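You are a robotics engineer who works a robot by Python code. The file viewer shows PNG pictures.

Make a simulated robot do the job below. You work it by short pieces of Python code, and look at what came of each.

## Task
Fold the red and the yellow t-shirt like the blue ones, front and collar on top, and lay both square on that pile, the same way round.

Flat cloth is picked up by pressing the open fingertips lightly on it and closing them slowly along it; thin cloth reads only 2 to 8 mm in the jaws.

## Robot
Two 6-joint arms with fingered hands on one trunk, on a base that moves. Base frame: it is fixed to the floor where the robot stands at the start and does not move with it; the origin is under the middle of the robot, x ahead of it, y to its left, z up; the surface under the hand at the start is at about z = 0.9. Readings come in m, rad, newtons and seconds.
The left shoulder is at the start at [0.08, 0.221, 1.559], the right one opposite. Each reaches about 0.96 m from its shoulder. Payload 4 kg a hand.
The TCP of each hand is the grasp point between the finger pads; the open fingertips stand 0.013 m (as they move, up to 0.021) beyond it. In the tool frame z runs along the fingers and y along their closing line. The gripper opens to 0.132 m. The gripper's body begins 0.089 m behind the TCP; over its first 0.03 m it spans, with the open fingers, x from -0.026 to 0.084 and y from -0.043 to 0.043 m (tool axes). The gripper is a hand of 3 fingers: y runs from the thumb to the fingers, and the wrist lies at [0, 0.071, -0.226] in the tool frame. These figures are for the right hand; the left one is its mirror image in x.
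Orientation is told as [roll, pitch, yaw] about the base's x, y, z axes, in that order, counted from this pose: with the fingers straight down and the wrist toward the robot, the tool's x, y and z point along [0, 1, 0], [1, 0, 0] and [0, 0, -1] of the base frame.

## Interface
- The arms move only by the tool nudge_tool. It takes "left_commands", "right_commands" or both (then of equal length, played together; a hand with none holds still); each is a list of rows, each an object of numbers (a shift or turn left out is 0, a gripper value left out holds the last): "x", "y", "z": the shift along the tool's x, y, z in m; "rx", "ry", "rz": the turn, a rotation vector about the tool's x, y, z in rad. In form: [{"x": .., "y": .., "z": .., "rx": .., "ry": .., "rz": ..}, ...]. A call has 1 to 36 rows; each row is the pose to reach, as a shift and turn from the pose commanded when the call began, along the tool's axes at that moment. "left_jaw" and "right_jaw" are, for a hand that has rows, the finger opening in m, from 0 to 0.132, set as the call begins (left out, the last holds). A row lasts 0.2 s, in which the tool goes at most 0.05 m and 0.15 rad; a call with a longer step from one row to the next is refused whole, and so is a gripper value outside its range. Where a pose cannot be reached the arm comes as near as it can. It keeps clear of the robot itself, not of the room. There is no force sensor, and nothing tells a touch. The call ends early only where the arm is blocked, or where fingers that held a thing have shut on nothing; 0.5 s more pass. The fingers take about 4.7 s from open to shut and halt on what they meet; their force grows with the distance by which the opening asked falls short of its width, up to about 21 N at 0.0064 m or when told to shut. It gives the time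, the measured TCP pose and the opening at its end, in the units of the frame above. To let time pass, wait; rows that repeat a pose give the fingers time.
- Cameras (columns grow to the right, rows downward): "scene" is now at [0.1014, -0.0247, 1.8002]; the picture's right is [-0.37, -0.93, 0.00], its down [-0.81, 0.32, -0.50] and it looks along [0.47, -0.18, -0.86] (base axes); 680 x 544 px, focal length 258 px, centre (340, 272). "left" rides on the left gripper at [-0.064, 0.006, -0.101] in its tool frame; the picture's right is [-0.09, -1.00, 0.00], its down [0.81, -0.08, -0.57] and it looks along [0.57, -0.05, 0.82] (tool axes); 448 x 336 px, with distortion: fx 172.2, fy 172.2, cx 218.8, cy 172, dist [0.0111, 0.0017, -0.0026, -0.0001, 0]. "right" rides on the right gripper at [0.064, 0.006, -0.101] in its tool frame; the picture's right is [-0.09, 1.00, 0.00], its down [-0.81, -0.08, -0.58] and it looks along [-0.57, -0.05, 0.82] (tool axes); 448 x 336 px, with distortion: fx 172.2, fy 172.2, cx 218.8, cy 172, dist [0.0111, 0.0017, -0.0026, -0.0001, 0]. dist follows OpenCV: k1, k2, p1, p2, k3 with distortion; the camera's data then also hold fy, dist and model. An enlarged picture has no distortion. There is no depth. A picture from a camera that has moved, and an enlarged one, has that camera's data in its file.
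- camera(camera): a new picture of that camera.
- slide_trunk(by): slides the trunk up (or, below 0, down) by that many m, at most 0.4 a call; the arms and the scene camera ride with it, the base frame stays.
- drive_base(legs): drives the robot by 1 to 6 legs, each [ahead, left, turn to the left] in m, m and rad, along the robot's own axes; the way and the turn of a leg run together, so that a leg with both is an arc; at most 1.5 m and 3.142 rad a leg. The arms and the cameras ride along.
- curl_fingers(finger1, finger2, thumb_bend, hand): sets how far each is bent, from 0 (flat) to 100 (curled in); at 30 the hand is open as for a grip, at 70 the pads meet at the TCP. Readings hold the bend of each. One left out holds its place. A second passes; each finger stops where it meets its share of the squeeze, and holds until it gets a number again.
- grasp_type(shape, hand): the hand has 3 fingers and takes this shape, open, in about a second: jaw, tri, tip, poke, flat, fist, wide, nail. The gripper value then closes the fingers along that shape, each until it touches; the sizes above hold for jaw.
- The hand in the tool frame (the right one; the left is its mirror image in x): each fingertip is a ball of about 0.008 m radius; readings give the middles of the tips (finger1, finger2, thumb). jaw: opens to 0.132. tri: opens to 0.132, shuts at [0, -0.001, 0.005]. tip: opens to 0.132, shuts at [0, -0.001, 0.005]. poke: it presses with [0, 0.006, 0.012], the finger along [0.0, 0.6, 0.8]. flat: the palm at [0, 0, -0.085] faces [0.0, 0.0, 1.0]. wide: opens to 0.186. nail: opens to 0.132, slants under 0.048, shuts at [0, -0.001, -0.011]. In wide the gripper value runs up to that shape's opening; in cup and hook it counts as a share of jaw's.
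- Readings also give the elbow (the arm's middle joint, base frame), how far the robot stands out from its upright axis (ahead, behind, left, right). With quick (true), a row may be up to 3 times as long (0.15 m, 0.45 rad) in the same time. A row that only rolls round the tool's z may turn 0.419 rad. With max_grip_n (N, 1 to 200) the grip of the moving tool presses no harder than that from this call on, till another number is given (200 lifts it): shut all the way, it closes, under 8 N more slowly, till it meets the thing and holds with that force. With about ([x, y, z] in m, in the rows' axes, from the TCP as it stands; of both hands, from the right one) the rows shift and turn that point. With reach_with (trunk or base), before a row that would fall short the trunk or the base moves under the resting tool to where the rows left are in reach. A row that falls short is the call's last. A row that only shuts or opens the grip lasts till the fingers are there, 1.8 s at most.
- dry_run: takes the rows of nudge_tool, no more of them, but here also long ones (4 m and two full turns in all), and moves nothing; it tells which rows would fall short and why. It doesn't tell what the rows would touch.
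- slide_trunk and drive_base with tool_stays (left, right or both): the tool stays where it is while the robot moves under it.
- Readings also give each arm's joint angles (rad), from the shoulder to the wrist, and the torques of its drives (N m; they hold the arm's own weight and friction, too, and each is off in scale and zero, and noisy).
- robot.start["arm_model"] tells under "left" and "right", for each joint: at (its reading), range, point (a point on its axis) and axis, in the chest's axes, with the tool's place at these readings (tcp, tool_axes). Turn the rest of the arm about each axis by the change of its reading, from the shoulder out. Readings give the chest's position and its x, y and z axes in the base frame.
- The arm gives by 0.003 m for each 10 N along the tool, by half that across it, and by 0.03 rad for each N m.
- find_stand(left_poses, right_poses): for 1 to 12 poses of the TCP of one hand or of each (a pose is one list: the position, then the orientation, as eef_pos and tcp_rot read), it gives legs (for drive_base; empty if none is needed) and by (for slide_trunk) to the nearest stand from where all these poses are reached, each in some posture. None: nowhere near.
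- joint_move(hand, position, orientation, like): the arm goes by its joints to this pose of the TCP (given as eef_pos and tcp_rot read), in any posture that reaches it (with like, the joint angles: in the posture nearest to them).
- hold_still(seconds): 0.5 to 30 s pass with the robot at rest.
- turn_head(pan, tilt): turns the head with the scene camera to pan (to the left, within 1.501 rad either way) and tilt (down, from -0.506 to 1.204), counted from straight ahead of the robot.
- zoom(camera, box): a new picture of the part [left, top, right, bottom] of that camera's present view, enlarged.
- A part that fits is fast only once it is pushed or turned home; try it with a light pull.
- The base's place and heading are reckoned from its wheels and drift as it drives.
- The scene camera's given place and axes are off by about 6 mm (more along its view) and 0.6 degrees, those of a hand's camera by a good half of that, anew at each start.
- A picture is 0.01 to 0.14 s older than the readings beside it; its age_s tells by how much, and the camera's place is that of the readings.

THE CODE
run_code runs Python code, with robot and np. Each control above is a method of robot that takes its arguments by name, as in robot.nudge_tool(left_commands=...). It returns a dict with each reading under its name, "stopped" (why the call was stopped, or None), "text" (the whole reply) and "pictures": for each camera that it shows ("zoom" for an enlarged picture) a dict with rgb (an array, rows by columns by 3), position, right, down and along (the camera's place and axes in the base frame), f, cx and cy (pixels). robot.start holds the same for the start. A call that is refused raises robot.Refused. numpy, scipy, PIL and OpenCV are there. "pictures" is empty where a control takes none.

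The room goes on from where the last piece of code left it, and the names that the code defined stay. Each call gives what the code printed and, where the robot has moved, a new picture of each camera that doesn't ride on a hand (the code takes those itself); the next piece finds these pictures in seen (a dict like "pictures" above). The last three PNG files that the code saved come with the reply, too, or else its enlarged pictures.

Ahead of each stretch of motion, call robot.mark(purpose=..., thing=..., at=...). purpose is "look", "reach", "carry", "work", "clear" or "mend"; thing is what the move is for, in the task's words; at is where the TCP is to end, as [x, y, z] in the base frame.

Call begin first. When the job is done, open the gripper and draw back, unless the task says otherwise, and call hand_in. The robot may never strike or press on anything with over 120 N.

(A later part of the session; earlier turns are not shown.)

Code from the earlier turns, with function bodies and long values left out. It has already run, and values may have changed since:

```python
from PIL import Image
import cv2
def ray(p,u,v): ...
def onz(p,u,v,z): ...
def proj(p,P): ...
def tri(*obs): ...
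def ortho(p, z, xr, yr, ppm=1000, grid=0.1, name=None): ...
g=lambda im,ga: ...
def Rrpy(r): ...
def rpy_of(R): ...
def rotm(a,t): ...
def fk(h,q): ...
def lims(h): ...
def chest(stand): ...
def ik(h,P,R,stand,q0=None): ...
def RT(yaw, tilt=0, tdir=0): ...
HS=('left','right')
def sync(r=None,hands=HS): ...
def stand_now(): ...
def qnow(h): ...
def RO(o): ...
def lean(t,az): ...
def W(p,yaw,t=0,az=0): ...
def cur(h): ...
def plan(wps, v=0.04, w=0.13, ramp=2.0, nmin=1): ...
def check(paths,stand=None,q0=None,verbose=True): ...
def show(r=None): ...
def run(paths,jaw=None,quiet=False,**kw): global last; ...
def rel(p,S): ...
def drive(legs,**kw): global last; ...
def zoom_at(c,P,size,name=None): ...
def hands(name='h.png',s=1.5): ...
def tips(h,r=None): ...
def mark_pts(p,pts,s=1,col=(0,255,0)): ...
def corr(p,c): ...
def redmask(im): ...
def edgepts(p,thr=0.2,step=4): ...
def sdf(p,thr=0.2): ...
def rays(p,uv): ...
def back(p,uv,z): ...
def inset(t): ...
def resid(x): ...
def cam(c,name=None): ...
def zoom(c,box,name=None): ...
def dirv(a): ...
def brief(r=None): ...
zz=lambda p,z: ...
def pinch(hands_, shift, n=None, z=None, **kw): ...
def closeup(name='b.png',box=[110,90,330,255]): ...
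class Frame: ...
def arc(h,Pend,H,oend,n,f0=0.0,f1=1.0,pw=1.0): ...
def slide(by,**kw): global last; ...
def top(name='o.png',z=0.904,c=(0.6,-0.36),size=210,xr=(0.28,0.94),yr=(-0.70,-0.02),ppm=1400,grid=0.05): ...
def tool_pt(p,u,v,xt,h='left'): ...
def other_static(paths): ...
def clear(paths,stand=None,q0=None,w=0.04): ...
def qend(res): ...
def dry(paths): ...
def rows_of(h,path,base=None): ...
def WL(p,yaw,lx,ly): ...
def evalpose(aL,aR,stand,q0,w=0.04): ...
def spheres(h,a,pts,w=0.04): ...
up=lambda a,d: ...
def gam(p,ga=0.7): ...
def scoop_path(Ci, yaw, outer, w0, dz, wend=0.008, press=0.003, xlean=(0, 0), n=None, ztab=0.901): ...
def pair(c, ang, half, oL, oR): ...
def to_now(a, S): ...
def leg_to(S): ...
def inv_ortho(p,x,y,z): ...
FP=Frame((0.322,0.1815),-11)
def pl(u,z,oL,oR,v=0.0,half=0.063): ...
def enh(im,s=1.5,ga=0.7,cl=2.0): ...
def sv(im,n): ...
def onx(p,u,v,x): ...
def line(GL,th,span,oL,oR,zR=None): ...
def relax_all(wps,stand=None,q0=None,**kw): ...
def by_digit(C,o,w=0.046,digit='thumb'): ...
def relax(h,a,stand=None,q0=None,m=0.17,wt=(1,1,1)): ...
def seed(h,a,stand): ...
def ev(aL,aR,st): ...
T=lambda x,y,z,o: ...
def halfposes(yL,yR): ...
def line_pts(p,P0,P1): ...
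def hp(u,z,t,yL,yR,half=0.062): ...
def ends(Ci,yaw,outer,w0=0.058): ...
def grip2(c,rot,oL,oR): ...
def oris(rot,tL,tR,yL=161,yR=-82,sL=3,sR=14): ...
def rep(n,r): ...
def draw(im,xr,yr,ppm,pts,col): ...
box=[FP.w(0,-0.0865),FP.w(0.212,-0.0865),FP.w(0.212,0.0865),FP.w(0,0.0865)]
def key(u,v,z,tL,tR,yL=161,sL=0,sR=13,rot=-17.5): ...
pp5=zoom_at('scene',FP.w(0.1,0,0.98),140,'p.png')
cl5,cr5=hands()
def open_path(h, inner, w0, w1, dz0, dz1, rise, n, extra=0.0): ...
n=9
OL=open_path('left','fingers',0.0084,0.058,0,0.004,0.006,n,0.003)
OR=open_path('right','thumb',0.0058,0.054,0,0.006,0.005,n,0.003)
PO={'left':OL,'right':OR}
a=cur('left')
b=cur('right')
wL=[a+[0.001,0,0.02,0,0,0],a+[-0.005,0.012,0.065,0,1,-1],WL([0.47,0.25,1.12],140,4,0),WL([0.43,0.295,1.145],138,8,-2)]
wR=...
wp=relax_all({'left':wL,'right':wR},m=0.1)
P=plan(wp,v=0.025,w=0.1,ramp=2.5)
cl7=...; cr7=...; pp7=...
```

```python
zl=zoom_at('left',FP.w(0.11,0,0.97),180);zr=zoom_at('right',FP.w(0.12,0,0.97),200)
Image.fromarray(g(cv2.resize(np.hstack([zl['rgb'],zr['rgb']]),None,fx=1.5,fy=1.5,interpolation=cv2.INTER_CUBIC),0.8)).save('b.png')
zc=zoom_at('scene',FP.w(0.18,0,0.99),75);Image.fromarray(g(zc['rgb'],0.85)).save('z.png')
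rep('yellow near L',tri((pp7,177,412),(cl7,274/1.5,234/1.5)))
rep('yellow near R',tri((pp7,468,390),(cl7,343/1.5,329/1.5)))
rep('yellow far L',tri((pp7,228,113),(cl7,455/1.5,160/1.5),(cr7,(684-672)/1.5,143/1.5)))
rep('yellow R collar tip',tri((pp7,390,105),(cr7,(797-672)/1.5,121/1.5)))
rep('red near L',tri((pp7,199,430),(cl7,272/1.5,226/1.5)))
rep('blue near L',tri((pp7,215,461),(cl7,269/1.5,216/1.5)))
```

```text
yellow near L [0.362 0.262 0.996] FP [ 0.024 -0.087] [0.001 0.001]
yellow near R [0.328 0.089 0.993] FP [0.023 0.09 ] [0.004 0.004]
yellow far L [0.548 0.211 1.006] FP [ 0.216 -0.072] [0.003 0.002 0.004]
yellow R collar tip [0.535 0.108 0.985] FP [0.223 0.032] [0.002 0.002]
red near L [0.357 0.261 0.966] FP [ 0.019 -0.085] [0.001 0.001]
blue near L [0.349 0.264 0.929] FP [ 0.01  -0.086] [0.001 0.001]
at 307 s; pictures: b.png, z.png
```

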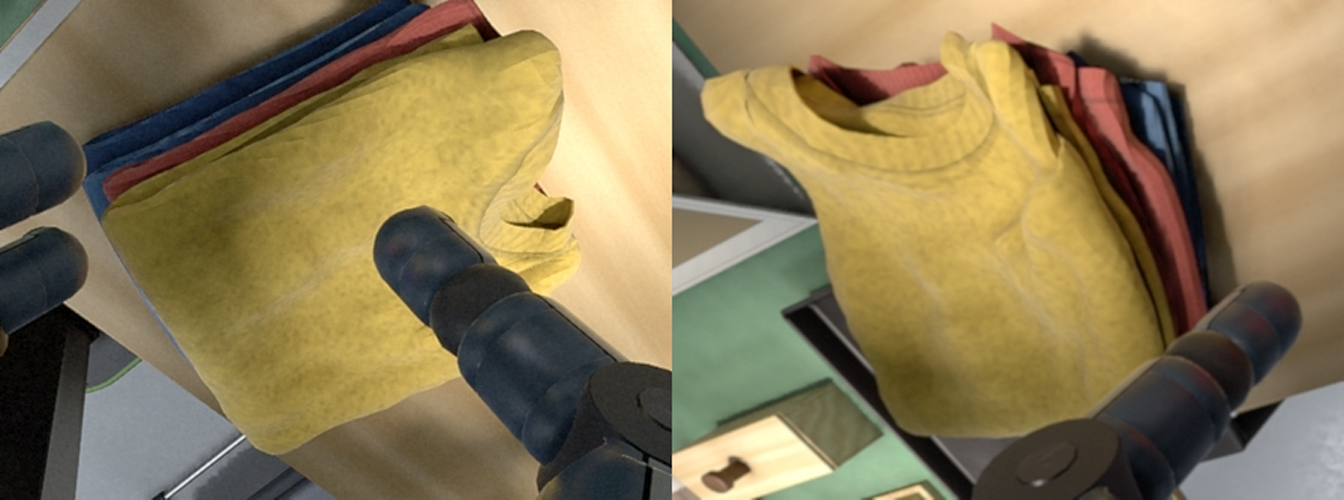

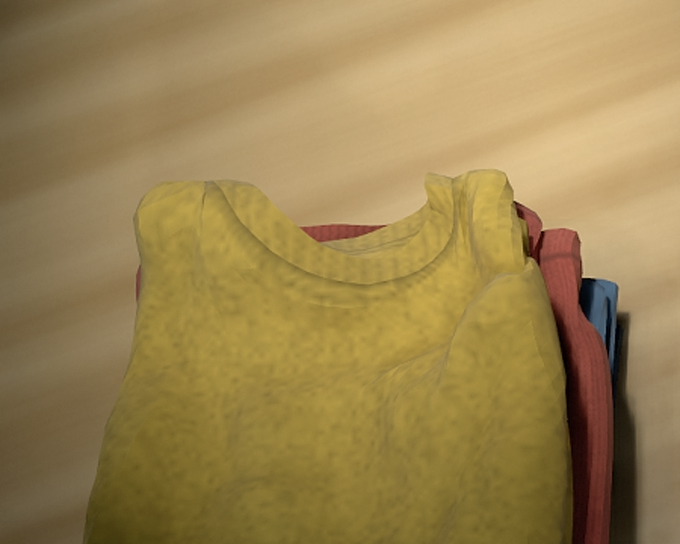

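Request:
hand_in()

```text
Handed in.
```

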